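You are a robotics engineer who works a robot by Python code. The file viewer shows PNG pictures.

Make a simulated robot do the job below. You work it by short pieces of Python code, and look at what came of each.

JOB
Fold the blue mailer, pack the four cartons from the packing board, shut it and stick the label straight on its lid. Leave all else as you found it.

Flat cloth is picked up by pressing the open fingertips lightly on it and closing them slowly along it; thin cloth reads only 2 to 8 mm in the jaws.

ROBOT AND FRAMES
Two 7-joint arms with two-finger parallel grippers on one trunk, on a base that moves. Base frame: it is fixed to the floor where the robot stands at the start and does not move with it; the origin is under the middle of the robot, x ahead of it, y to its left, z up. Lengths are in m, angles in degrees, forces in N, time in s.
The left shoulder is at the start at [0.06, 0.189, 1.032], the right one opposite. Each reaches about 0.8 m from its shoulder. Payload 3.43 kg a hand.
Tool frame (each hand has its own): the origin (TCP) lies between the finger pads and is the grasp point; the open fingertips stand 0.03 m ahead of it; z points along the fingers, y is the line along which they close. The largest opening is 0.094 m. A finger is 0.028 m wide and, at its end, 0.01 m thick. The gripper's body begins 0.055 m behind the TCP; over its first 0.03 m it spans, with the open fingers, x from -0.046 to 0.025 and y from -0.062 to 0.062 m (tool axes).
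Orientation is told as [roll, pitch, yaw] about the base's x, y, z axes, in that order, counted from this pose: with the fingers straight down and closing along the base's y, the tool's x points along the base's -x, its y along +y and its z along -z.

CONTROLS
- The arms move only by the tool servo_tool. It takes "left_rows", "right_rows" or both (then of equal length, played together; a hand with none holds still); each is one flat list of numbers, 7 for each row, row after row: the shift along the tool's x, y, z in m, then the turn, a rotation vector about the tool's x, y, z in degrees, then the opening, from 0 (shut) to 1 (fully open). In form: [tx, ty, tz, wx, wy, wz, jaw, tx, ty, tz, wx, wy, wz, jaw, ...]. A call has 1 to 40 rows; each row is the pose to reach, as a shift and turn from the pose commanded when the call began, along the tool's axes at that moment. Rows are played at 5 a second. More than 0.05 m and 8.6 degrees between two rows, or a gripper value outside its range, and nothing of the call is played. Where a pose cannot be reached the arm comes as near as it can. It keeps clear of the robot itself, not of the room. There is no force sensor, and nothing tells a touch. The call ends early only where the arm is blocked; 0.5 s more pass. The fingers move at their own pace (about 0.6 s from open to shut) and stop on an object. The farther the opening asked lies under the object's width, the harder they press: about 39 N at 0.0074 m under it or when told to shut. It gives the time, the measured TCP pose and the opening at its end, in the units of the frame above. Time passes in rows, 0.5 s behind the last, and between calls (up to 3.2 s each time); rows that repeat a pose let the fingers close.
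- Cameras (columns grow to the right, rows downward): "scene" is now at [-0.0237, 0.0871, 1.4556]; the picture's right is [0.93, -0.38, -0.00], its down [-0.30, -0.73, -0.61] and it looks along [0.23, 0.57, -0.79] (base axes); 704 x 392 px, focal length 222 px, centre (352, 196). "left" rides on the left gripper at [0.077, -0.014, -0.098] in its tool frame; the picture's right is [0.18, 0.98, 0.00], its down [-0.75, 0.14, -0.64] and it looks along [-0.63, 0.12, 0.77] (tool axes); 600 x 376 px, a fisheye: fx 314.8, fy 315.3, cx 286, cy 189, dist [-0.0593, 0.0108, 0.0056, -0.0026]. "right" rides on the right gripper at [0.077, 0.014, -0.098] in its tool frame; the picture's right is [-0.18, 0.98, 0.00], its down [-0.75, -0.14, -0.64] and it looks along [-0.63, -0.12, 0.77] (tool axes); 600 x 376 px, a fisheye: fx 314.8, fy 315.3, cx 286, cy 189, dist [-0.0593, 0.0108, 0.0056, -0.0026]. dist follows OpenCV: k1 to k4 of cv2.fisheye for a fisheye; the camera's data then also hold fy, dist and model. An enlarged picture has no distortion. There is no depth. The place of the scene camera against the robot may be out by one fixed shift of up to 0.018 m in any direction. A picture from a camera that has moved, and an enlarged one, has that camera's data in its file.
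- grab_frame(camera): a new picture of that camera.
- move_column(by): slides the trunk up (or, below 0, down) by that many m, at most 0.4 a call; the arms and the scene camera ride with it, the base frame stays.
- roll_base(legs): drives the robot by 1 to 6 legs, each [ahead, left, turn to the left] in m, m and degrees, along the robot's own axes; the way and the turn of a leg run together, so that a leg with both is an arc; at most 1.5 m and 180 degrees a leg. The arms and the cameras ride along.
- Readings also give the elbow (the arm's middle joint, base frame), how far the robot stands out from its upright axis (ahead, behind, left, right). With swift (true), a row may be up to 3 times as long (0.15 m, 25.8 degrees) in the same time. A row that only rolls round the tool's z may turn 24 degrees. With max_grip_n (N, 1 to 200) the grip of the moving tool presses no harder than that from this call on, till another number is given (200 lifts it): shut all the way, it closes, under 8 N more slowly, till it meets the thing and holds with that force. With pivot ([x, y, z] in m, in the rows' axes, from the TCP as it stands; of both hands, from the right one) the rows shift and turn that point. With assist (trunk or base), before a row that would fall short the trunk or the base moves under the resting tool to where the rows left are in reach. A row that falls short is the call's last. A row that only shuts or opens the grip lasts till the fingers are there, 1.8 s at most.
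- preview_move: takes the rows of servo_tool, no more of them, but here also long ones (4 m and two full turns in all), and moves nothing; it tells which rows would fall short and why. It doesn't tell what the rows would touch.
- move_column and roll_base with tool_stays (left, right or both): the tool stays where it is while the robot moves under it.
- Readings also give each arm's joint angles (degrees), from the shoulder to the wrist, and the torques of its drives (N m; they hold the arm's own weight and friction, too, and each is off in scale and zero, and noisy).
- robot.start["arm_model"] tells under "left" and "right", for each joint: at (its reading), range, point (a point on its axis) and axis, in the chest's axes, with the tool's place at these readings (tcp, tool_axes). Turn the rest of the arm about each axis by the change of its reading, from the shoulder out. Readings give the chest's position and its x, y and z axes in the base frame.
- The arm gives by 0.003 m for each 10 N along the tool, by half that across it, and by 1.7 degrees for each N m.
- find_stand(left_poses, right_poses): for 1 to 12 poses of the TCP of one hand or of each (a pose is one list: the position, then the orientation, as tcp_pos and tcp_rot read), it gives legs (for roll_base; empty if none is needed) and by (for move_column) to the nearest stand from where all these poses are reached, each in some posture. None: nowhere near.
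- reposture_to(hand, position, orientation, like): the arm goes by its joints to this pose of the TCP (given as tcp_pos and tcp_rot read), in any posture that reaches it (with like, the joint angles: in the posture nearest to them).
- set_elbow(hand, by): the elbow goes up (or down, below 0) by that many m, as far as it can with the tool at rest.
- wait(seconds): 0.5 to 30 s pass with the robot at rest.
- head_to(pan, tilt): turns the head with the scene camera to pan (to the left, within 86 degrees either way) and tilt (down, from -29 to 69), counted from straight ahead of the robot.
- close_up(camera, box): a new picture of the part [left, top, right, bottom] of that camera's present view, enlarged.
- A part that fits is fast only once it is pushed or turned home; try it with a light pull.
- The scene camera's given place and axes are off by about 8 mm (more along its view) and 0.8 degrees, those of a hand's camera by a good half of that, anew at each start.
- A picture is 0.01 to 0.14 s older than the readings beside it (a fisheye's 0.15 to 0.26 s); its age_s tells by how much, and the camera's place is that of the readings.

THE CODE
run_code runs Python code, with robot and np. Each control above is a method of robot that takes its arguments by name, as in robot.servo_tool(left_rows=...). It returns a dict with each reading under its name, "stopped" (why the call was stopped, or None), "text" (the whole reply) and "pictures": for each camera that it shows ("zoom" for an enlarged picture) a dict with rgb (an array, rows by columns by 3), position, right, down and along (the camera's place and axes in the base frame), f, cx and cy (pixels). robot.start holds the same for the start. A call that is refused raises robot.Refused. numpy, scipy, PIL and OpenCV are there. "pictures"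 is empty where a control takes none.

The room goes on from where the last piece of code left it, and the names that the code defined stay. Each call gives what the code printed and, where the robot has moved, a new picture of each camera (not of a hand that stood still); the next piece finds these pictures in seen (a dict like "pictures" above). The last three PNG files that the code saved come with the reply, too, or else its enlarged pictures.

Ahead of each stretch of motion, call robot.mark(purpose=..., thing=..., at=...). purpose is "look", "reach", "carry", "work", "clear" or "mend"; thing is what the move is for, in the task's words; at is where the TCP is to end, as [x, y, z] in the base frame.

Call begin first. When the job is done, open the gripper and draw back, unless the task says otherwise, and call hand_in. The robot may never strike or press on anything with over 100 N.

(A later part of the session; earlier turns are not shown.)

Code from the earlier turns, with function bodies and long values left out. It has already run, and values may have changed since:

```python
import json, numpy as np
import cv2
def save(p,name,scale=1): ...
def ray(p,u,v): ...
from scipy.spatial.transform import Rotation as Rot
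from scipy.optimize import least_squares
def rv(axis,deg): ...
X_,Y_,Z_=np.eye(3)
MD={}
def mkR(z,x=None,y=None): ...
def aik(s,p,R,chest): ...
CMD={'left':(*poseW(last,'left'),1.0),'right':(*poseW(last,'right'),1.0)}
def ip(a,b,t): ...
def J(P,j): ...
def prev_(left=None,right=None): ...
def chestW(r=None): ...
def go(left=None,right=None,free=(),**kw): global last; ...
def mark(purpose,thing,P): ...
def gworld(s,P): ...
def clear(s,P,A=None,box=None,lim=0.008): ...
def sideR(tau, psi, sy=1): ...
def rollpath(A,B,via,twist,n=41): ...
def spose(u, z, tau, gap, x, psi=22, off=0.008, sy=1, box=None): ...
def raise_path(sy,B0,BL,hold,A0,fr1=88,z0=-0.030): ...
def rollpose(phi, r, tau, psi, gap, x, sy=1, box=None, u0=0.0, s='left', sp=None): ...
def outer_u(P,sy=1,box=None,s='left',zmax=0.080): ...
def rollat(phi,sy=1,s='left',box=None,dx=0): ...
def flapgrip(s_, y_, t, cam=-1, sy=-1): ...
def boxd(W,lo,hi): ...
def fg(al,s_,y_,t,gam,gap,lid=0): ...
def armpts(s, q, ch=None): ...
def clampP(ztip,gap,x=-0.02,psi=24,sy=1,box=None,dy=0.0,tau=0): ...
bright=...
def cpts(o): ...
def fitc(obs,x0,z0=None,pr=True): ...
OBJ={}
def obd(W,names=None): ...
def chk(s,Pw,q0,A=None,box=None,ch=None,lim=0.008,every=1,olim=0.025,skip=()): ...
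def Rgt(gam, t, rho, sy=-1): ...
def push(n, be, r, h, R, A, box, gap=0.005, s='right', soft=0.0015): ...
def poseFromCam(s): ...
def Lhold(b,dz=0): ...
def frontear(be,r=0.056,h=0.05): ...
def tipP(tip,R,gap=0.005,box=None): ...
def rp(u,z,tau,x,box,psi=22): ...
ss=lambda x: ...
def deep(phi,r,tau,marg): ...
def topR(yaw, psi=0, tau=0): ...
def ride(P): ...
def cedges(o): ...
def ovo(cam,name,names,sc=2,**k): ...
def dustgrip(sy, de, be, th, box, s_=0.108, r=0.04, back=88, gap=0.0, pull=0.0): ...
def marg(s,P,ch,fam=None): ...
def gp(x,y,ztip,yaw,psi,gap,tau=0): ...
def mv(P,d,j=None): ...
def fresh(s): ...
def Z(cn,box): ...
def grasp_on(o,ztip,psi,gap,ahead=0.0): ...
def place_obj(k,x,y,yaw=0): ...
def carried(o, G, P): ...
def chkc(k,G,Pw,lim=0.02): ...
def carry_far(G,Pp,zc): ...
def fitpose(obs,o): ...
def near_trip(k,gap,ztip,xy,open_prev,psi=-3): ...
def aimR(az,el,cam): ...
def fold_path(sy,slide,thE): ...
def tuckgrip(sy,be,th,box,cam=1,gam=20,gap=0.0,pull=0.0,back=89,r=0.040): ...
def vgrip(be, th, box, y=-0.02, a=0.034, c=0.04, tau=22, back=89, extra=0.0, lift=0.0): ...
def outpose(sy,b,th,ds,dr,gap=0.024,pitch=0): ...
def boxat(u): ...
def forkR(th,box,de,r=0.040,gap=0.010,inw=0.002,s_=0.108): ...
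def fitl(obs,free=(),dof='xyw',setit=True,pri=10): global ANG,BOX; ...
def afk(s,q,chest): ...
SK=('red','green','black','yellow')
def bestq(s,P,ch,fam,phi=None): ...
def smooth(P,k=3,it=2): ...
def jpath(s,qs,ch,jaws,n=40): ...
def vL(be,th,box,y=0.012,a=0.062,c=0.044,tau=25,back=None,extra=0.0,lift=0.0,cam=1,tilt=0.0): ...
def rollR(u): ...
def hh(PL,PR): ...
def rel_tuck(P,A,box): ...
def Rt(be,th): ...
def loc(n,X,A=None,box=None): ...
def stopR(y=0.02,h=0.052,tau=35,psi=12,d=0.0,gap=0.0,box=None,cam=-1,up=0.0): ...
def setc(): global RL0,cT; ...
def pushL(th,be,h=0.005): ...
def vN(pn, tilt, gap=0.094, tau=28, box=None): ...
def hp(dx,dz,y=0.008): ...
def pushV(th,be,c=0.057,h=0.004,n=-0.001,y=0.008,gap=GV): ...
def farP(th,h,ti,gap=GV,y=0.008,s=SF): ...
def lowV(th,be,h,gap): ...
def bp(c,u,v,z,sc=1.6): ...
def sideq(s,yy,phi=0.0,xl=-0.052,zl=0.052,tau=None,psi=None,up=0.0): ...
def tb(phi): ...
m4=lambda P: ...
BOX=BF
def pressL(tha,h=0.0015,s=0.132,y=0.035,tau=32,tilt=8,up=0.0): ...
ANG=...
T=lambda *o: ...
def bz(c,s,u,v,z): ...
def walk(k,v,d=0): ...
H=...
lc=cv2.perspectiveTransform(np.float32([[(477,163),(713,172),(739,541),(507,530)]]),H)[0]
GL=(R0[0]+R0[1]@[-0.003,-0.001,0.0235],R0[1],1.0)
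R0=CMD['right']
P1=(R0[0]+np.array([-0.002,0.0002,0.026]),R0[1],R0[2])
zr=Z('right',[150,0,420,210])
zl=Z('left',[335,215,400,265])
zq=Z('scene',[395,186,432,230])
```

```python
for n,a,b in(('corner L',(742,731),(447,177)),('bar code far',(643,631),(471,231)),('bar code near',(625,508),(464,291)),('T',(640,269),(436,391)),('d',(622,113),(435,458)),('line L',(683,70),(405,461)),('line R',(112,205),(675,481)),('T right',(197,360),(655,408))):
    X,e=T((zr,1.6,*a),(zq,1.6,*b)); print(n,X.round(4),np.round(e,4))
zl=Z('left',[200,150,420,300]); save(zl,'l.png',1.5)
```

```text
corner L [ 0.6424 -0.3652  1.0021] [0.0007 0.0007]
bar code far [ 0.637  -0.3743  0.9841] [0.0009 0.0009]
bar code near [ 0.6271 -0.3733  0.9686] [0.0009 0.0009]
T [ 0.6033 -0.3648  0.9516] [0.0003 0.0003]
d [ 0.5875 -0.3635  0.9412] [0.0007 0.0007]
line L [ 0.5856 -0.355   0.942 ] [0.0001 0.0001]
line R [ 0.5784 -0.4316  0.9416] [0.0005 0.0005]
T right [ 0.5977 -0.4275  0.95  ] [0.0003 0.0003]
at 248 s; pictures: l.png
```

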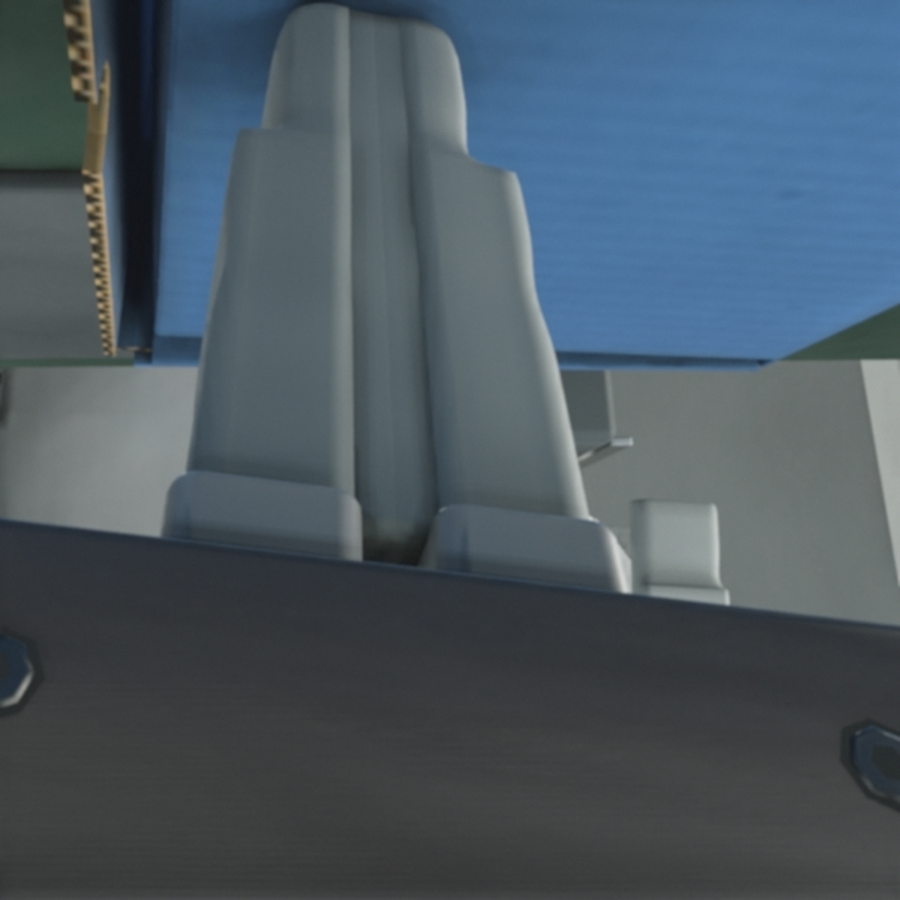

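```python
RA=CMD['right']; eu=rv(Z_,-5.2)[:,0]; ev=rv(Z_,-5.2)[:,1]
A0=RA[0]+RA[1]@[0.014,0.0354,-0.01]
def reg(gam,du,v,gap,dz=0.0):
    R=rv(-RA[1][:,2],-gam)@RA[1]; A=A0+du*eu+(v-0.0354)*ev+[0,0,dz]
    return (A-R@[0.014,gap/2,-0.01],R,gap/0.094)
pR=[reg(4,0.001,0.0335,0.068,0.0005),reg(10,0.0025,0.030,0.0645,0.0015),reg(17,0.004,0.0255,0.0595,0.003),reg(24,0.005,0.021,0.054,0.004)]
print([p[0].round(4) for p in pR], pR[-1][1][:,0].round(2))
r=prev_(None,pR)
if 'every row is in reach' in r['text']:
    mark('mend','label',pR[-1])
    ok=go(None,pR,max_grip_n=200)
    zr=Z('right',[130,0,440,260]); save(zr,'r.png',1.6)
    zq=Z('scene',[395,186,432,230]); save(zq,'s.png',1.6)
```

```text
[array([ 0.6519, -0.4013,  0.993 ]), array([ 0.6497, -0.4039,  0.9938]), array([ 0.6475, -0.4065,  0.995 ]), array([ 0.6454, -0.4087,  0.9958])] [-0.87  0.49 -0.07]
preview: every row is in reach
t 249.0 rows 4 chest [ 0.0601 -0.1595  1.2819 -0.5   ]
right at [ 0.6452 -0.4082  0.9942] err mm [-0.2  0.5 -1.6] deg [ 0.1 -0.1 -0. ] gap 0.0536 q [6.2, 72.3, -12.3, 78.4, 0.4, 36.9, 22.5] tq [-0.08, -16.24, -6.38, -2.86, -0.06, -0.05, -0.07]
at 249 s; pictures: scene, right, r.png, s.png
```

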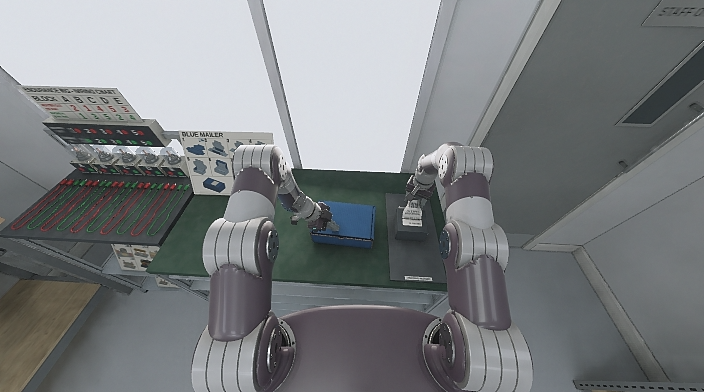

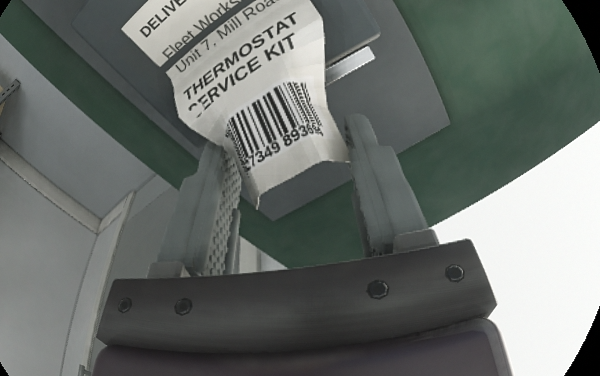

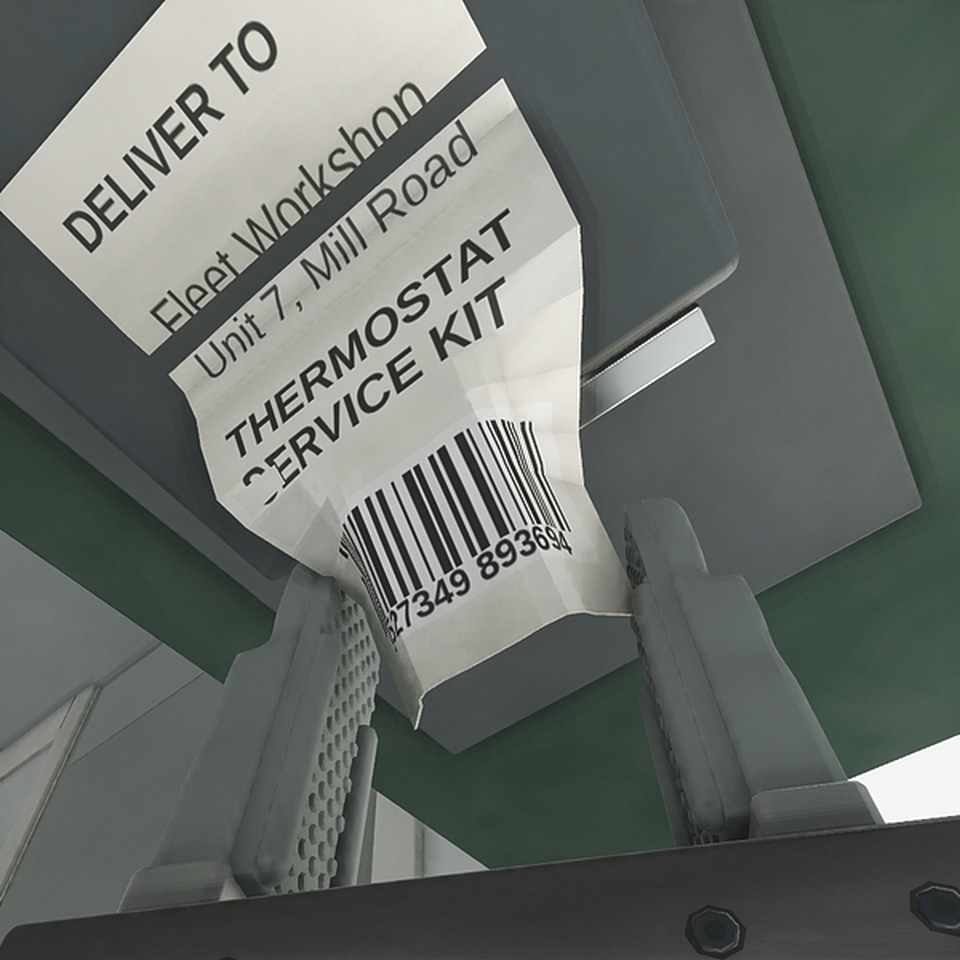

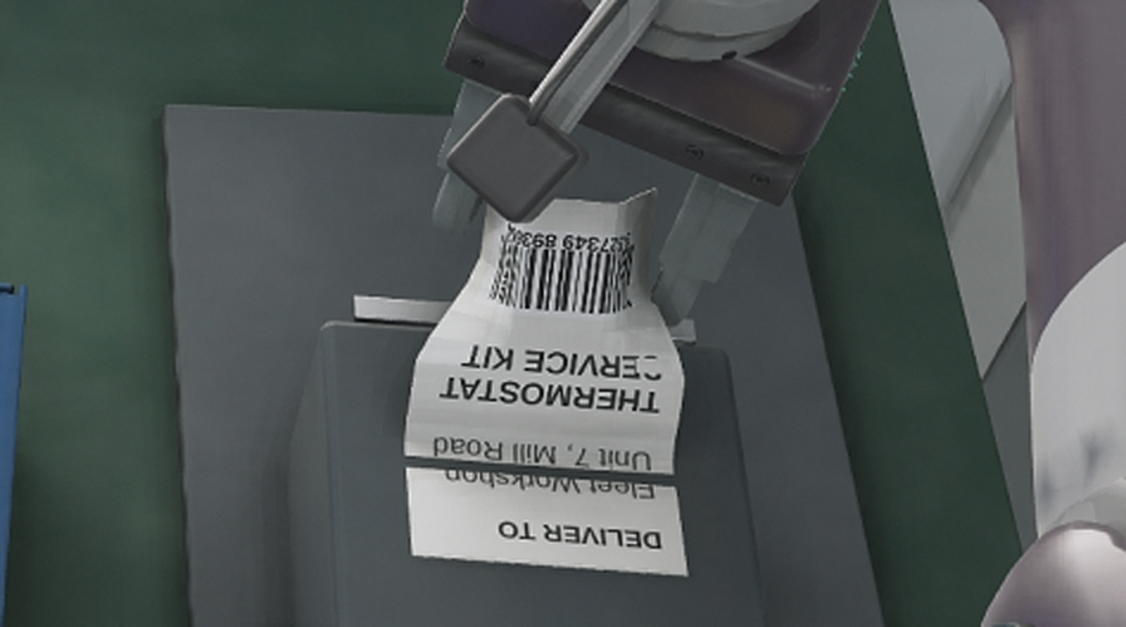

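```python
pR=[reg(31,0.0055,0.0205,0.060,0.004),reg(40,0.006,0.020,0.067,0.004),reg(50,0.006,0.019,0.073,0.004),reg(59,0.006,0.018,0.077,0.004),reg(64,0.006,0.0175,0.077,0.004)]
r=prev_(None,pR)
if 'every row is in reach' in r['text']:
    mark('mend','label',pR[-1])
    ok=go(None,pR)
    zr=Z('right',[130,0,440,260]); save(zr,'r.png',1.6)
    zq=Z('scene',[395,186,432,230]); save(zq,'s.png',1.6)
    zl=Z('left',[325,215,400,275]); save(zl,'l.png',1.2)
```

```text
preview: every row is in reach
Traceback (most recent call last):
  File "code209", line 6, in <module>
    ok=go(None,pR)
  File "code16", line 67, in go
    r=robot.servo_tool(**a,**kw); last=r
Refused: row 2 steps farther than a row can; nothing moved
at 249 s; pictures: scene
```

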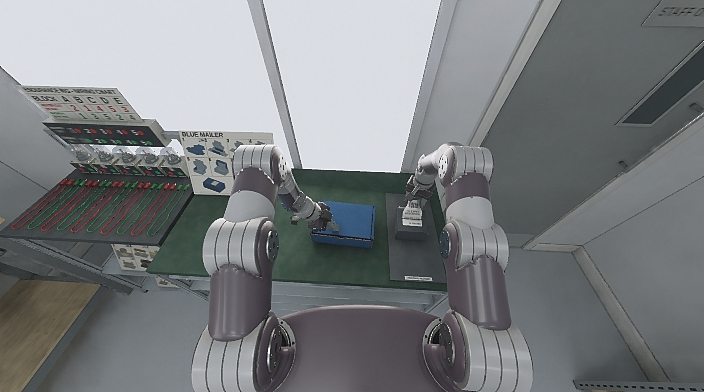

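```python
pR=[reg(30,0.0055,0.0205,0.059,0.004),reg(38,0.006,0.020,0.0655,0.004),reg(46,0.006,0.0195,0.071,0.004),reg(54,0.006,0.019,0.077,0.004),reg(61,0.006,0.018,0.077,0.004),reg(65,0.006,0.0175,0.077,0.004)]
mark('mend','label',pR[-1])
ok=go(None,pR)
zr=Z('right',[130,0,440,260]); save(zr,'r.png',1.6)
zq=Z('scene',[395,186,432,230]); save(zq,'s.png',1.6)
zl=Z('left',[325,215,400,275]); save(zl,'l.png',1.2)
```

```text
t 250.7 rows 6 chest [ 0.0602 -0.1594  1.2818 -0.5   ]
right at [ 0.6144 -0.4057  0.9923] err mm [-1.3  2.3 -1. ] deg [ 0.1  0.2 -0. ] gap 0.0766 q [6.4, 66.6, -8.8, 87.0, 0.2, 30.7, 63.5] tq [0.35, -16.01, -6.01, -2.37, -0.03, -0.23, -0.06]
at 251 s; pictures: scene, right, r.png, s.png, l.png
```

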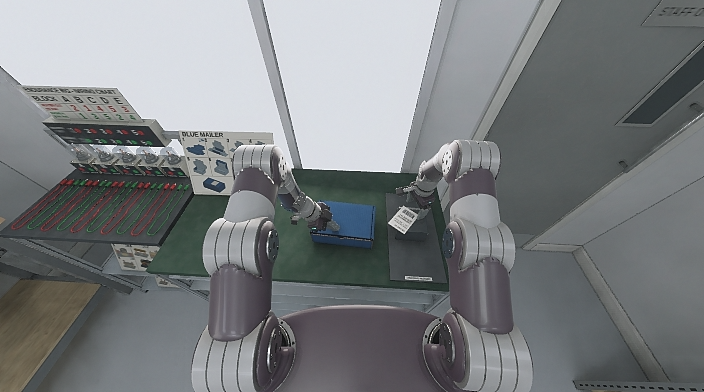

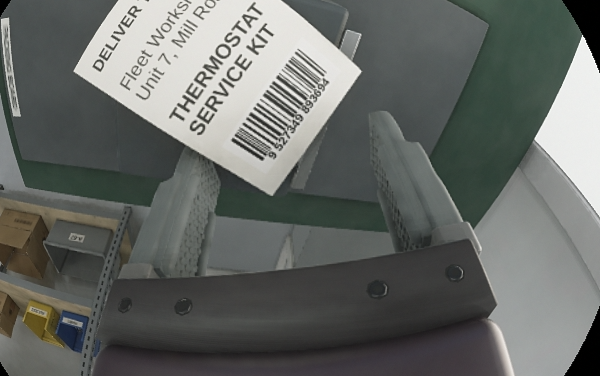

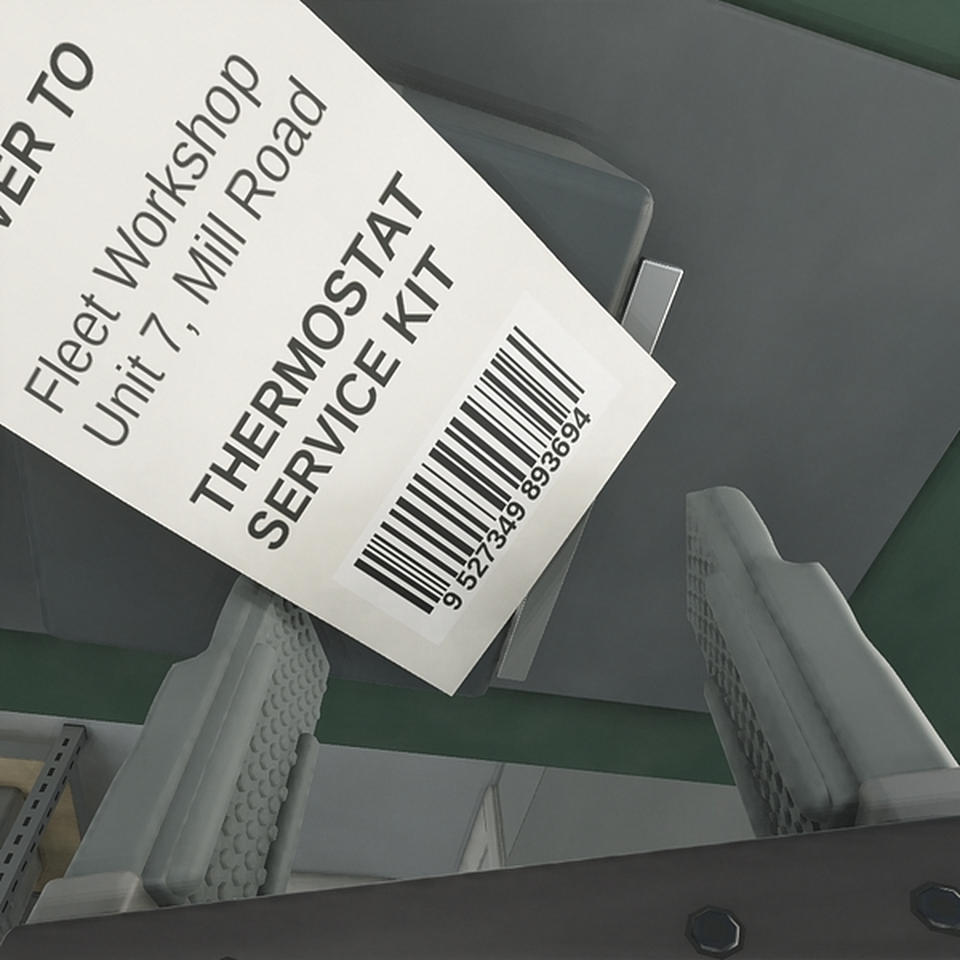

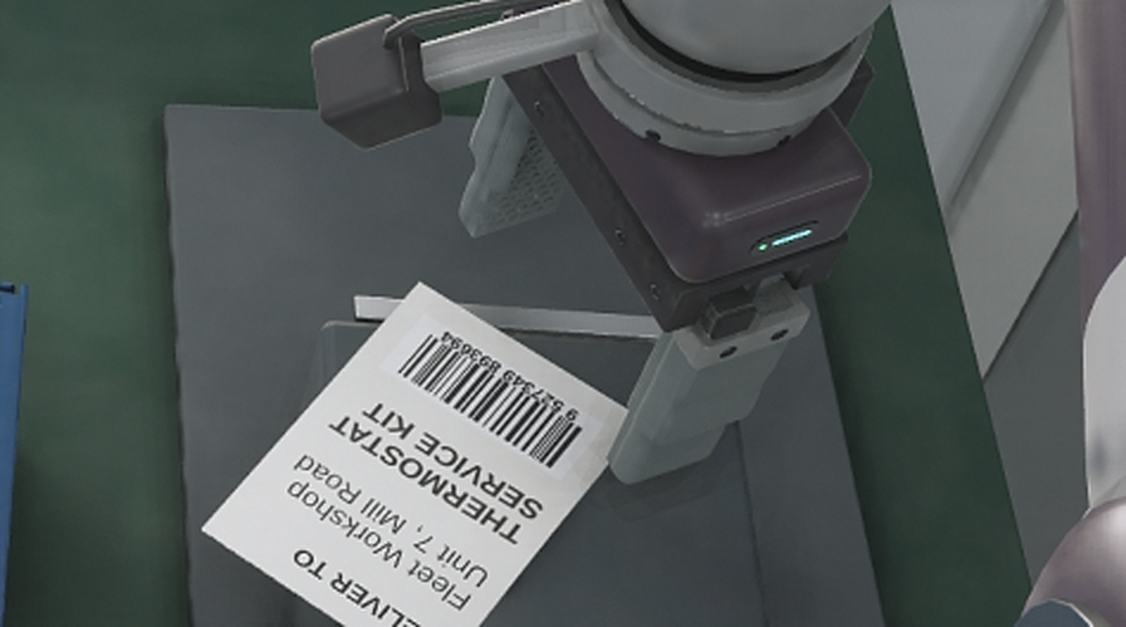

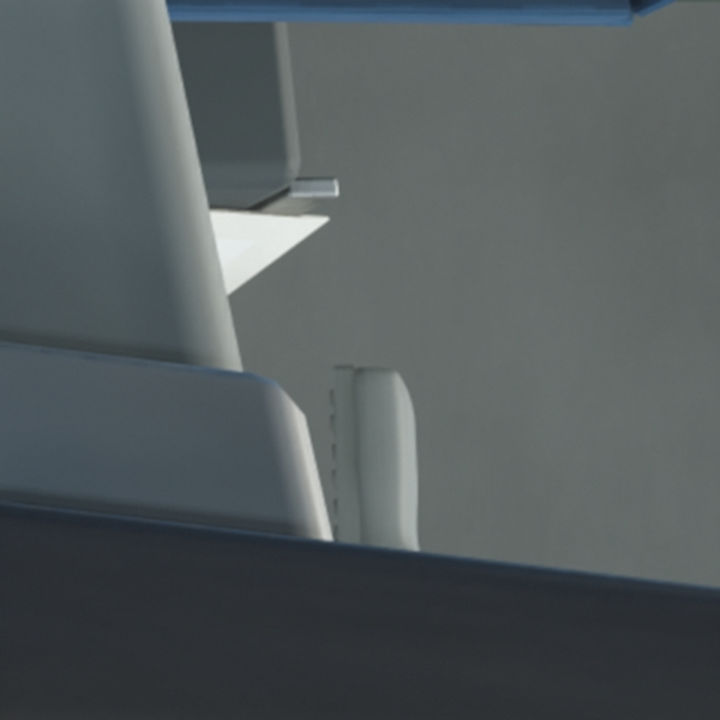

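```python
zr=Z('right',[60,0,380,230]); save(zr,'r.png',1.8)
zq=Z('scene',[385,200,425,240]); save(zq,'s.png',1.8)
zr2=Z('right',[165,120,245,200]); save(bright(zr2,150),'l.png',1.5)
```

```text
at 251 s; pictures: r.png, s.png, l.png
```

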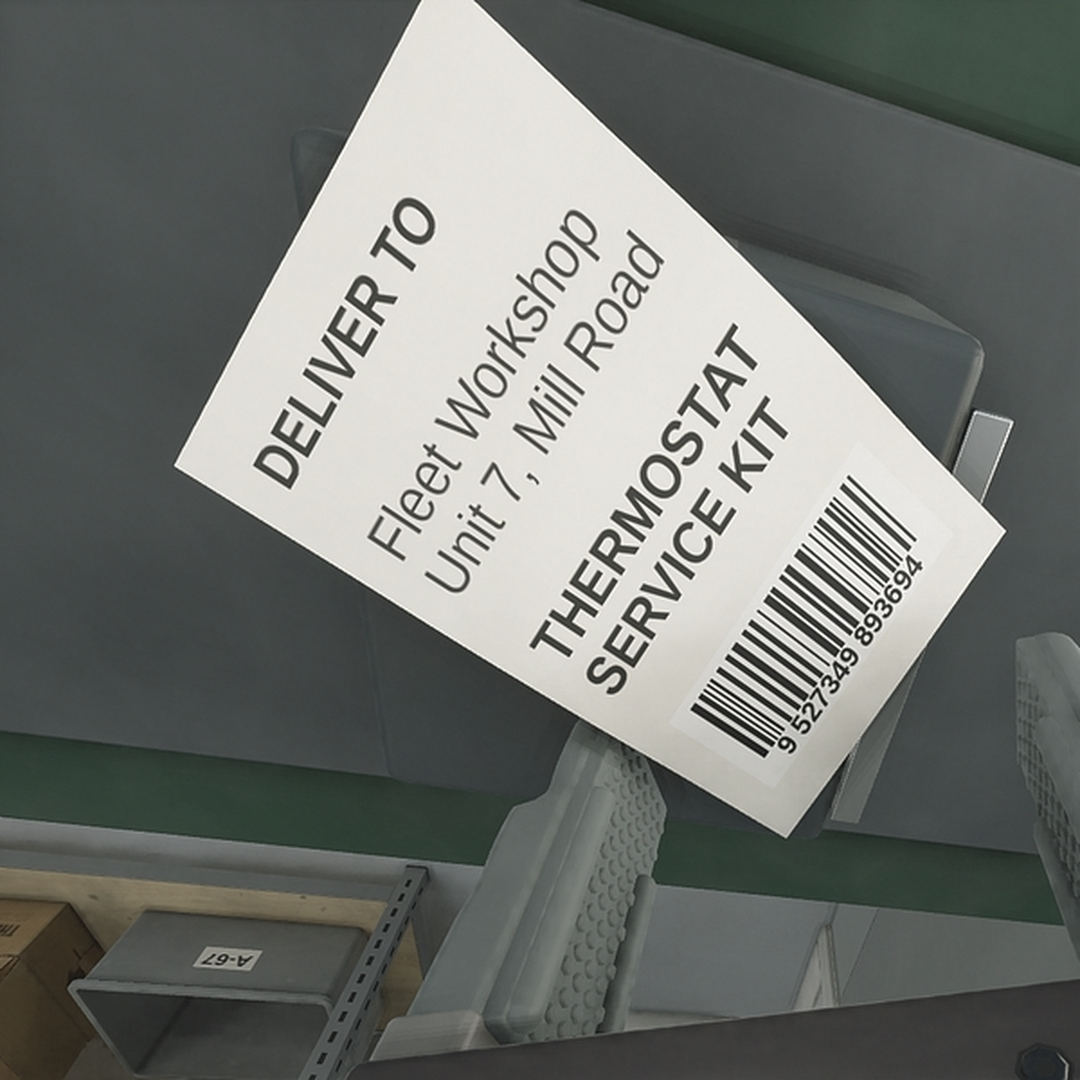

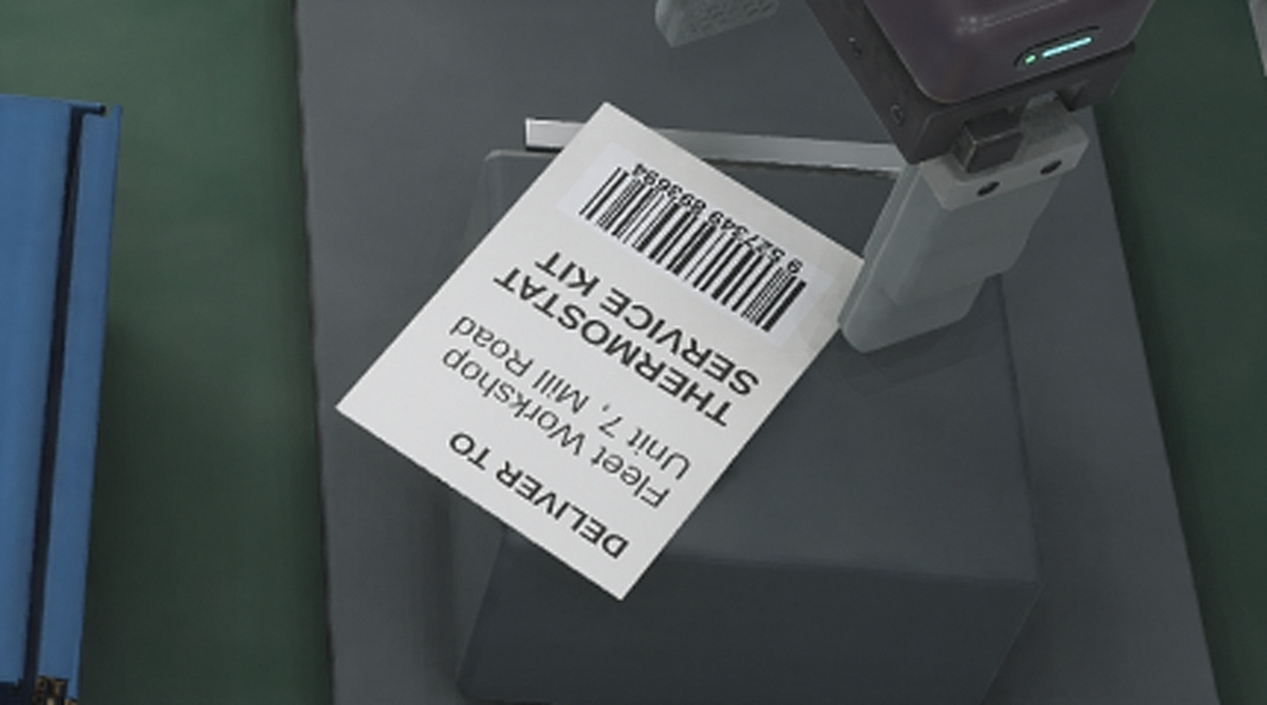

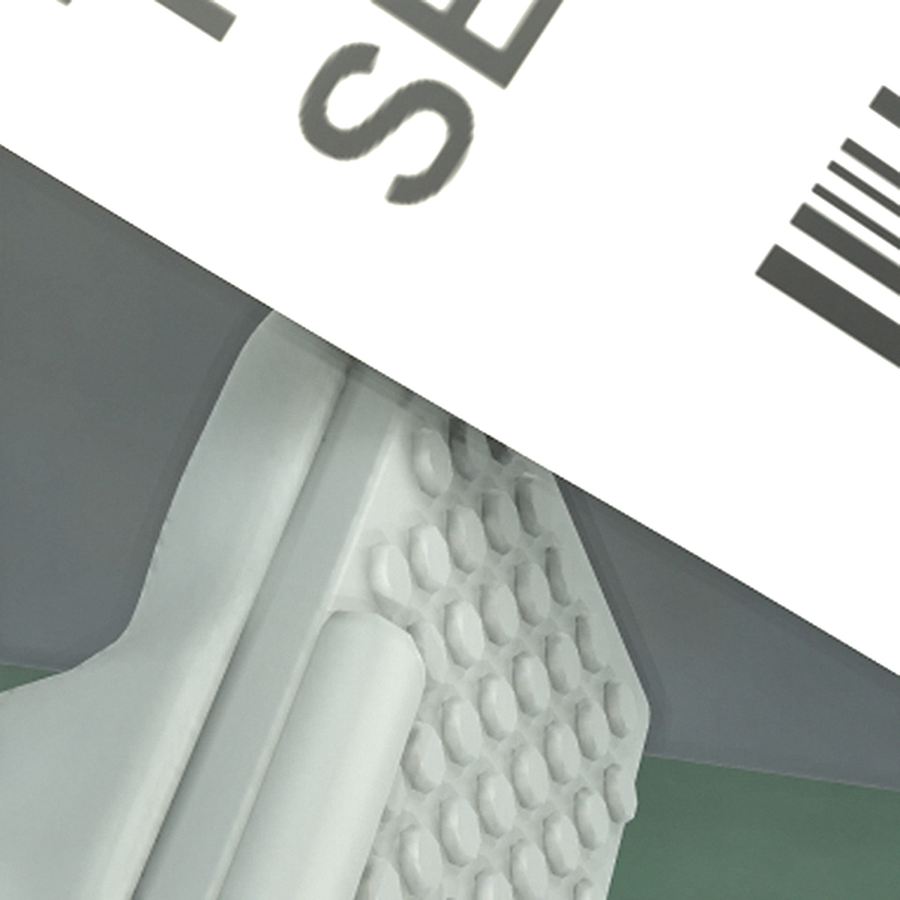

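```python
LL,LW=0.114,0.076
LCn={'BL':(LL/2,LW/2),'BR':(LL/2,-LW/2),'TL':(-LL/2,LW/2),'TR':(-LL/2,-LW/2)}  # B: bar code end; L: +y side as it lay
def fitlab(obs,p0,yaw0):
    def un(x): return np.array(p0)+x[:3]*1e-3,Rot.from_euler('xyz',[x[3],x[4],yaw0+x[5]],degrees=True).as_matrix()
    def res(x):
        p,R=un(x); o=[]
        for cam,sc,u,v,k in obs:
            oo,d=ray(cam,u/sc,v/sc); X=p+R@[*LCn[k],0]; o.append(((X-oo)-d*((X-oo)@d))*1e3)
        return np.concatenate(o)
    s=least_squares(res,np.zeros(6)); p,R=un(s.x)
    print('label',p.round(4),Rot.from_matrix(R).as_euler('xyz',degrees=True).round(1),'res',np.linalg.norm(res(s.x).reshape(-1,3),axis=1).round(1))
    for k in LCn: print('  ',k,(p+R@[*LCn[k],0]).round(4))
    return p,R
LP=fitlab([(zr,1.8,1005,530,'BL'),(zr,1.8,788,837,'BR'),(zr,1.8,175,466,'TR'),(zq,1.8,607,101,'BL'),(zq,1.8,336,408,'TL'),(zq,1.8,621,600,'TR'),(zl,1.2,329,218,'BL')],(0.57,-0.36,0.95),-35)
MR=fresh('right')
for k,c in(('f- near inner',[0.014,-0.0383,0.03]),('f- near outer',[0.014,-0.0483,0.03]),('f- far inner',[-0.014,-0.0383,0.03]),('f+',[0.014,0.0383,0.03])):
    X=MR[0]+MR[1]@c; print(k,X.round(4),((X-LP[0])@LP[1]).round(4))
for k in LCn: print(k,((LP[0]+LP[1]@[*LCn[k],0]-MR[0])@MR[1]).round(4))
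d=OBJ['disp']; print([ (np.array(d[:2])+(rv(Z_,d[2])@[a*d[3]/2,b*d[4]/2,0])[:2]).round(4) for a in(1,-1) for b in(1,-1)])
```

```text
label [ 0.5809 -0.3621  0.9541] [-17.3  -1.9 -36.9] res [ 1.2  8.5 11.7  1.4  7.6 14.2  3.1]
   BL [ 0.6486 -0.3676  0.9447]
   BR [ 0.6044 -0.4251  0.9673]
   TL [ 0.5575 -0.2992  0.9408]
   TR [ 0.5133 -0.3567  0.9635]
f- near inner [ 0.5753 -0.4057  0.96  ] [ 0.0218 -0.038  -0.0064]
f- near outer [ 0.5659 -0.4091  0.9594] [ 0.0164 -0.0458 -0.0093]
f- far inner [ 0.5848 -0.432   0.9609] [ 0.0452 -0.0527 -0.0109]
f+ [ 0.6472 -0.3797  0.965 ] [0.0639 0.022  0.0161]
BL [0.0256 0.0424 0.0503]
BR [-0.0144 -0.0171  0.025 ]
TL [ 0.1208 -0.0202  0.047 ]
TR [ 0.0809 -0.0797  0.0217]
[array([ 0.6382, -0.3401]), array([ 0.6268, -0.4578]), array([ 0.53  , -0.3296]), array([ 0.5186, -0.4473])]
at 251 s; pictures: none, as the robot has not moved
```

```python
P={}
for n,a,b in(('BL',(1005,530),(607,101)),('TR',(175,466),(621,600)),('D',(254,465),(612,562)),('O of TO',(418,218),(463,445)),('T last',(737,326),(493,281)),('T first',(531,644),(718,426)),('bar9',(692,711),(771,331)),('bar4',(852,476),(580,213)),('d',(650,235),(450,329))):
    X,e=T((zr,1.8,*a),(zq,1.8,*b)); P[n]=X; print(n,X.round(4),np.round(e,4))
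print(np.linalg.norm(P['BL']-P['TR']),np.hypot(LL,LW))
Q=np.array(list(P.values())); c=Q.mean(0); n=np.linalg.svd(Q-c)[2][2]; print(n,((Q-c)@n).round(4))
print(zr['position'],zr['f'],zr['cx'],zr['cy'],zr['rgb'].shape)
```

```text
BL [ 0.6481 -0.368   0.9434] [0.0008 0.0008]
TR [ 0.5071 -0.3589  0.9579] [0.0115 0.0115]
D [ 0.5174 -0.3584  0.9558] [0.011 0.011]
O of TO [ 0.5474 -0.3272  0.9503] [0.0073 0.0073]
T last [ 0.5925 -0.3368  0.9487] [0.0038 0.0038]
T first [ 0.5549 -0.3866  0.9545] [0.0101 0.0101]
bar9 [ 0.5848 -0.4033  0.9489] [0.0091 0.0091]
bar4 [ 0.6151 -0.3591  0.9444] [0.002 0.002]
d [ 0.5793 -0.3264  0.9482] [0.0051 0.0051]
0.14199799036068927 0.1370109484676316
[0.1058 0.0357 0.9937] [ 0.0009  0.0007 -0.0002 -0.0014  0.0014  0.0015 -0.0015 -0.0012 -0.0001]
[ 0.5916 -0.3244  1.0877] 398.4 454.2 456.2 (600, 600, 3)
at 251 s; pictures: none, as the robot has not moved
```

```python
r=robot.wait(seconds=0.5); last=r
zr=Z('right',[60,0,380,230]); save(zr,'r.png',1.8)
zq=Z('scene',[385,200,425,240]); save(zq,'s.png',1.8)
zl=Z('left',[325,215,400,275]); save(zl,'l.png',1.2)
```

```text
at 251 s; pictures: scene, r.png, s.png, l.png
```

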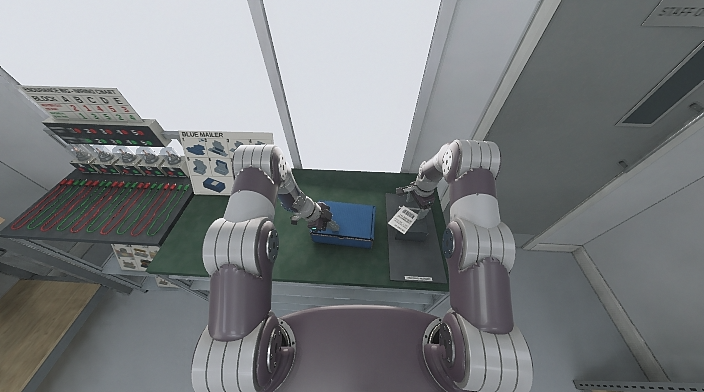

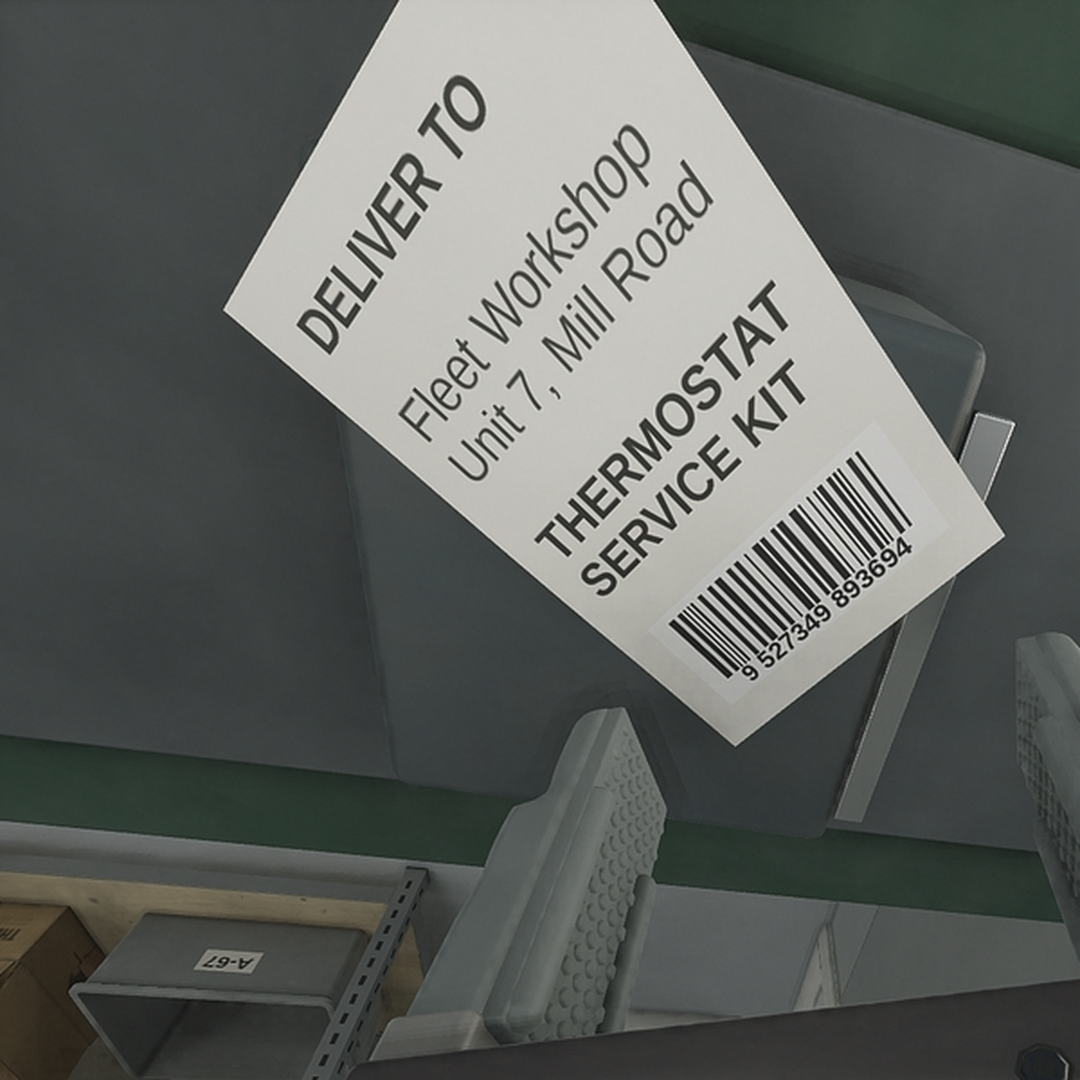

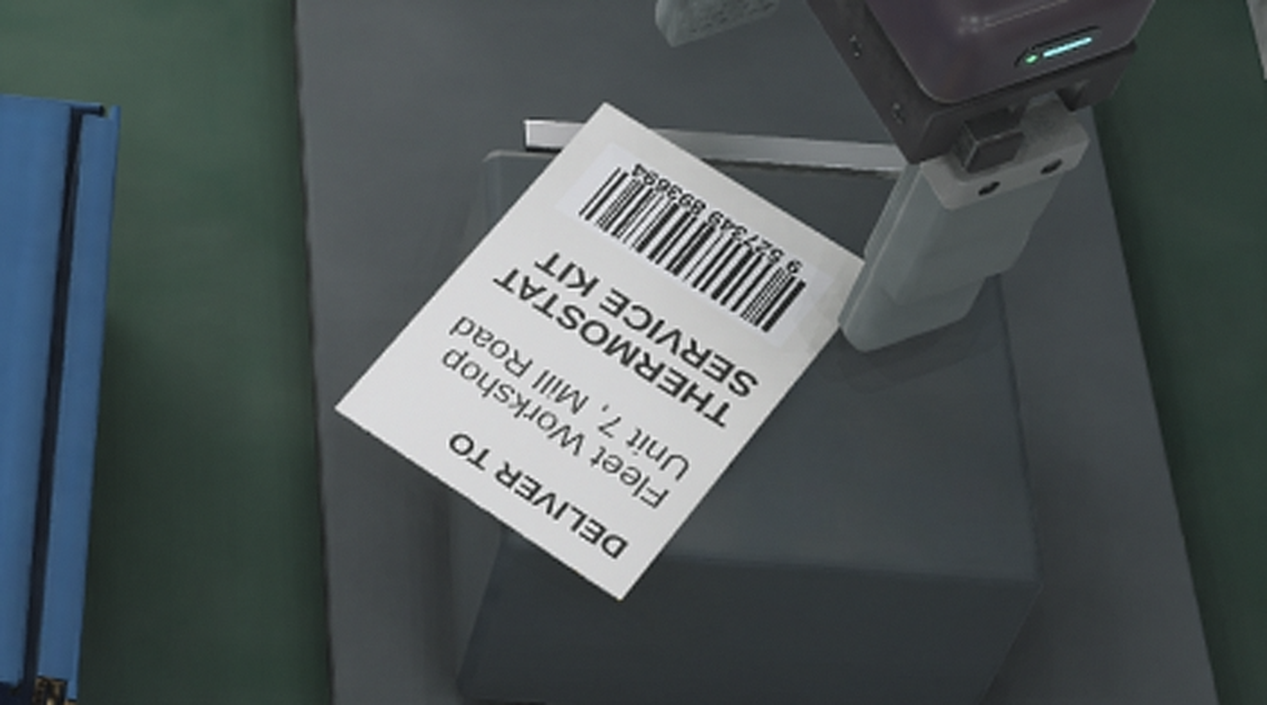

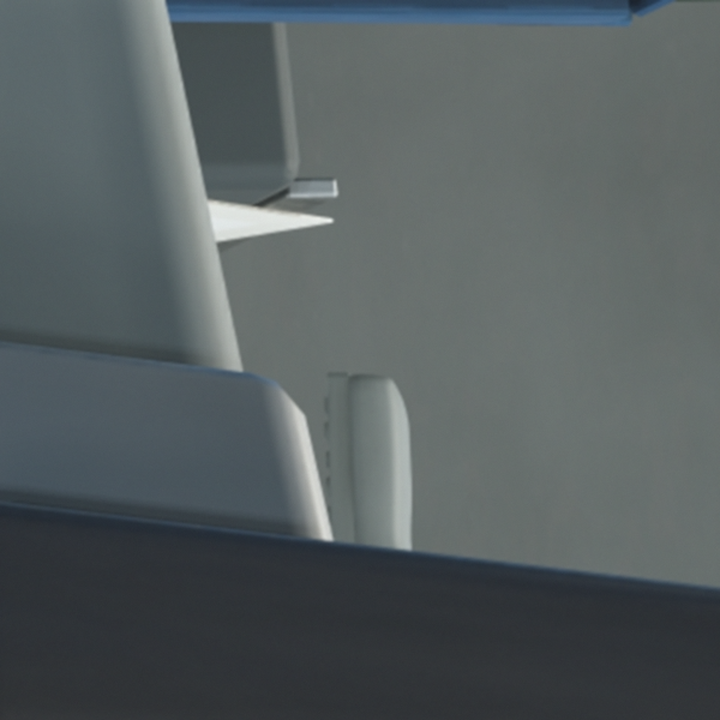

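```python
LP=fitlab([(zr,1.8,1004,536,'BL'),(zr,1.8,735,746,'BR'),(zr,1.8,223,310,'TR'),(zq,1.8,606,101,'BL'),(zq,1.8,335,408,'TL'),(zq,1.8,621,600,'TR'),(zl,1.2,333,220,'BL')],(0.57,-0.36,0.95),-35)
for n,uv in(('far left',(487,152)),('near left',(497,536)),('near right',(1040,580)),('bar left',(526,120))): print(n,bz(zq,1.8,*uv,0.9405).round(4))
for n,uv in(('far left',(984,350)),('near right',(397,780)),('far right',(822,836)),('near edge',(342,430))): print('R',n,bz(zr,1.8,*uv,0.9405).round(4))
print(BOX[0]+BOX[1]@[-0.083,-0.127,0],BOX[0]+BOX[1]@[0.081,-0.127,0])
```

```text
label [ 0.5808 -0.36    0.9429] [ -0.9   0.3 -41.1] res [0.1 0.1 0.5 0.5 0.  0.5 0.6]
   BL [ 0.6487 -0.3689  0.942 ]
   BR [ 0.5988 -0.4261  0.9431]
   TL [ 0.5628 -0.2939  0.9427]
   TR [ 0.5129 -0.3512  0.9438]
far left [ 0.6356 -0.3387  0.9405]
near left [ 0.5305 -0.3267  0.9405]
near right [ 0.5183 -0.4451  0.9405]
bar left [ 0.645  -0.3494  0.9405]
R far left [ 0.635  -0.3387  0.9405]
R near right [ 0.5172 -0.447   0.9405]
R far right [ 0.6254 -0.4559  0.9405]
R near edge [ 0.5242 -0.3675  0.9405]
[ 0.4903 -0.2348  0.8612] [ 0.653  -0.2556  0.8612]
at 251 s; pictures: none, as the robot has not moved
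```

```python
ch=chestW()
OBJ['disp']=[0.5773,-0.3922,-6.0,0.109,0.121,0.0745,0.866]; OBJ['label']=[LP[0][0],LP[0][1],-41.1,LL,LW,0.001,0.9425]
def flatR(az,pit):
    z=rv(Z_,az)@rv(Y_,pit)@np.array([1.,0,0]); return mkR(z,x=rv(Z_,az)@np.array([0,1.,0]))
def gripLab(az=-13,pit=2,ov=0.025,cl=0.0045,gap=0.024,pull=0.0):
    R=flatR(az,pit); d=rv(Z_,az)[:,0]; n=rv(Z_,-6.4)[:,1]; p0=np.array([0.5305,-0.3267,0.9435])
    # right tip corner c: cl from the dispenser's side, ov past the label's end edge along d
    eL=LP[1][:,0]; A=np.array([n[:2],eL[:2]]); b=np.array([n[:2]@p0[:2]+cl,eL[:2]@LP[0][:2]-LL/2+ov*(d@eL)])
    c=np.r_[np.linalg.solve(A,b),0.9432]
    return (c-R@[-0.014,0,0.03+pull],R,gap/0.094)
for az in(-8,-13,-18):
    G=gripLab(az); Gp=gripLab(az,pull=0.04)
    print(az,G[0].round(4),marg('right',G,ch,-1),marg('right',Gp,ch,-1),clear('right',G,lim=0.025),{n:round(float(min(obd(W,[n])[n] for W in gworld('right',G).values())),4) for n in('disp','board')})
    print('   tips in label',[((G[0]+G[1]@[x,0,0.03]-LP[0])@LP[1]).round(4) for x in(-0.014,0.014)])
G=gripLab(-15); Gp=gripLab(-15,pull=0.04)
for P in(Gp,G):
    Q=aik('right',P[0],P[1],ch); Q=Q[Q[:,5]<0]; print(Q[0].round(),Q[-1].round(),Q[:,1:4].sum(1).min(),Q[:,1:4].sum(1).max())
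```

```text
-8 [ 0.5351 -0.3078  0.9442] (19, [26, -95, 94]) (15, [32, -100, 97])  {'disp': 0.004, 'board': 0.0254}
   tips in label [array([-0.0361,  0.014 ,  0.0003]), array([-0.0514,  0.0374,  0.0006])]
-13 [ 0.5381 -0.3056  0.9442] (22, [35, -93, 93]) (18, [42, -97, 98]) cam/front:17.3 {'disp': 0.0041, 'board': 0.0254}
   tips in label [array([-0.035 ,  0.0147,  0.0003]), array([-0.0481,  0.0394,  0.0006])]
-18 [ 0.5411 -0.3035  0.9442] (24, [43, -91, 93]) (21, [51, -93, 96]) cam/front:8.5 cam/lid:17.5 cam/tuck:17.5 {'disp': 0.0041, 'board': 0.0254}
   tips in label [array([-0.034 ,  0.0154,  0.0003]), array([-0.045 ,  0.0412,  0.0007])]
[-31.  54.  92.  36.  45. -89.  91.] [ -31.   96.    2.  110.   48. -107.  110.] 182.0 208.0
[-24.  56.  94.  24.  39. -83.  86.] [ -24.  108.  -24.  118.   40. -105.  104.] 174.0 202.0
at 251 s; pictures: none, as the robot has not moved
```

```python
print(OBJ); print(LP,LL,LW,LCn); print(BOX,ANG)
z=Z('scene',[305,180,435,260]); save(z,'a.png',1)
```

```text
{'yellow': [np.float64(0.4671259393585806), np.float64(-0.14122784009130976), -0.5, np.float64(0.05547359122061496), np.float64(0.0552422284045881), np.float64(0.012941584081029972), 0.8624], 'green': [np.float64(0.46288533833161827), np.float64(-0.05418752010723501), -0.5, np.float64(0.05907779355930321), np.float64(0.02896888898584316), np.float64(0.026321141050220043), 0.8624], 'disp': [0.5773, -0.3922, -6.0, 0.109, 0.121, 0.0745, 0.866], 'red': [np.float64(0.5326289221369117), np.float64(-0.05484161516097282), np.float64(0.5727132556018729), np.float64(0.0655075121758849), np.float64(0.05236884778972108), np.float64(0.05383298626559286), 0.8625], 'black': [np.float64(0.5270974370589999), np.float64(-0.1407600445259031), -0.5, 0.049, 0.034, 0.0147, 0.8624], 'label': [np.float64(0.5807902160428502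), np.float64(-0.3600408541971372), -41.1, 0.114, 0.076, 0.001, 0.9425], 'board': [0.565, -0.4065, -3.5, 0.42, 0.21, 0.0088, 0.86]}
(array([ 0.5808, -0.36  ,  0.9429]), array([[ 0.7534,  0.6574,  0.0143],
       [-0.6575,  0.7534,  0.0073],
       [-0.0059, -0.0149,  0.9999]])) 0.114 0.076 {'BL': (0.057, 0.038), 'BR': (0.057, -0.038), 'TL': (-0.057, 0.038), 'TR': (-0.057, -0.038)}
(array([ 0.5887, -0.1194,  0.8612]), array([[ 0.9919,  0.1267,  0.    ],
       [-0.1267,  0.9919,  0.    ],
       [ 0.    ,  0.    ,  1.    ]])) {'bottom': 0.0, 'front': np.float64(84.4728037665423), 'back': np.float64(91.64921329358589), 'lid': np.float64(90.35078670641411), 'tuck': 85, 'feL': 90, 'beL': 90, 'dustL': 88.0, 'outL': 90, 'spL': 88, 'inL': 92, 'feR': 90, 'beR': 90, 'dustR': 88.0, 'outR': 90, 'spR': 88, 'inR': 92}
at 251 s; pictures: a.png
```

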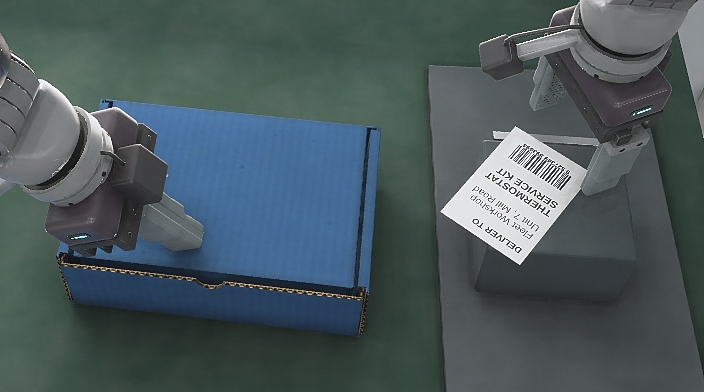

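```python
ch=chestW(); print(ch)
qR=np.array(last['right_joint angles']); qL=np.array(last['left_joint angles']); print(qR,qL)
print(MD['right']['lo'],MD['right']['hi'])
print('SK',SK)
for az in (-10,-13,-15,-18):
    for pull in (0.04,0.0):
        P=gripLab(az,pull=pull)
        Q=aik('right',P[0],P[1],ch); Q=Q[Q[:,5]<0]
        m=np.minimum(Q-MD['right']['lo'],MD['right']['hi']-Q).min(1)
        print(az,pull,P[0].round(4),len(Q),Q[m.argmax()].round(),m.max().round(), clear('right',P,lim=0.03), {k:{n:round(d*1e3) for n,d in obd(W,['disp','label','board']).items() if d<0.03} for k,W in gworld('right',P).items()})
```

```text
(np.float64(0.06040096583356351), np.float64(-0.15944018730035628), np.float64(1.2819), -0.5)
[ 6.4 66.6 -8.7 87.   0.3 30.6 63.3] [   1.7   57.1   12.2   94.  -110.9  -35.6   15. ]
[-129.  -18.  -26.    2. -164. -115. -172.] [129. 155.  95. 147. 164.  55. 172.]
SK ('red', 'green', 'black', 'yellow')
-10 0.04 [ 0.4969 -0.2999  0.9456] 15 [-26.  59.  78.  55.  36. -98.  97.] 17.0  {'f+': {'disp': 18, 'label': 18}, 'f-': {'disp': 9, 'label': 16}, 'body': {'board': 27}, 'cam': {}}
-10 0.0 [ 0.5363 -0.3069  0.9442] 14 [-20.  62.  71.  55.  30. -95.  94.] 20.0 cam/front:23.5 {'f+': {'disp': 15, 'label': 12}, 'f-': {'disp': 4, 'label': 10}, 'body': {'board': 25}, 'cam': {}}
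-13 0.04 [ 0.4991 -0.2966  0.9456] 16 [-29.  61.  73.  58.  42. -97.  98.] 18.0  {'f+': {'disp': 19, 'label': 18}, 'f-': {'disp': 11, 'label': 17}, 'body': {'board': 27}, 'cam': {}}
-13 0.0 [ 0.5381 -0.3056  0.9442] 14 [-23.  61.  72.  53.  35. -93.  93.] 22.0 cam/front:17.3 cam/lid:27.6 cam/tuck:27.6 {'f+': {'disp': 15, 'label': 12}, 'f-': {'disp': 4, 'label': 10}, 'body': {'board': 25}, 'cam': {}}
-15 0.04 [ 0.5007 -0.2944  0.9456] 14 [-31.  60.  74.  55.  45. -95.  97.] 20.0  {'f+': {'disp': 19, 'label': 18}, 'f-': {'disp': 11, 'label': 17}, 'body': {'board': 27}, 'cam': {}}
-15 0.0 [ 0.5393 -0.3047  0.9442] 16 [-24.  63.  69.  55.  39. -93.  94.] 22.0 cam/front:13.4 cam/lid:23.4 cam/tuck:23.4 {'f+': {'disp': 15, 'label': 12}, 'f-': {'disp': 4, 'label': 10}, 'body': {'board': 25}, 'cam': {}}
-18 0.04 [ 0.5031 -0.2911  0.9456] 16 [-33.  60.  73.  54.  51. -93.  96.] 22.0  {'f+': {'disp': 20, 'label': 19}, 'f-': {'disp': 13, 'label': 17}, 'body': {'board': 27}, 'cam': {}}
-18 0.0 [ 0.5411 -0.3035  0.9442] 16 [-26.  63.  69.  52.  43. -91.  93.] 24.0 body/front:28.7 body/feR:28.7 body/outR:26.8 body/spR:27.7 cam/front:8.5 cam/lid:17.5 cam/tuck:17.5 {'f+': {'disp': 15, 'label': 12}, 'f-': {'disp': 4, 'label': 10}, 'body': {'board': 25}, 'cam': {}}
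at 251 s; pictures: none, as the robot has not moved
```

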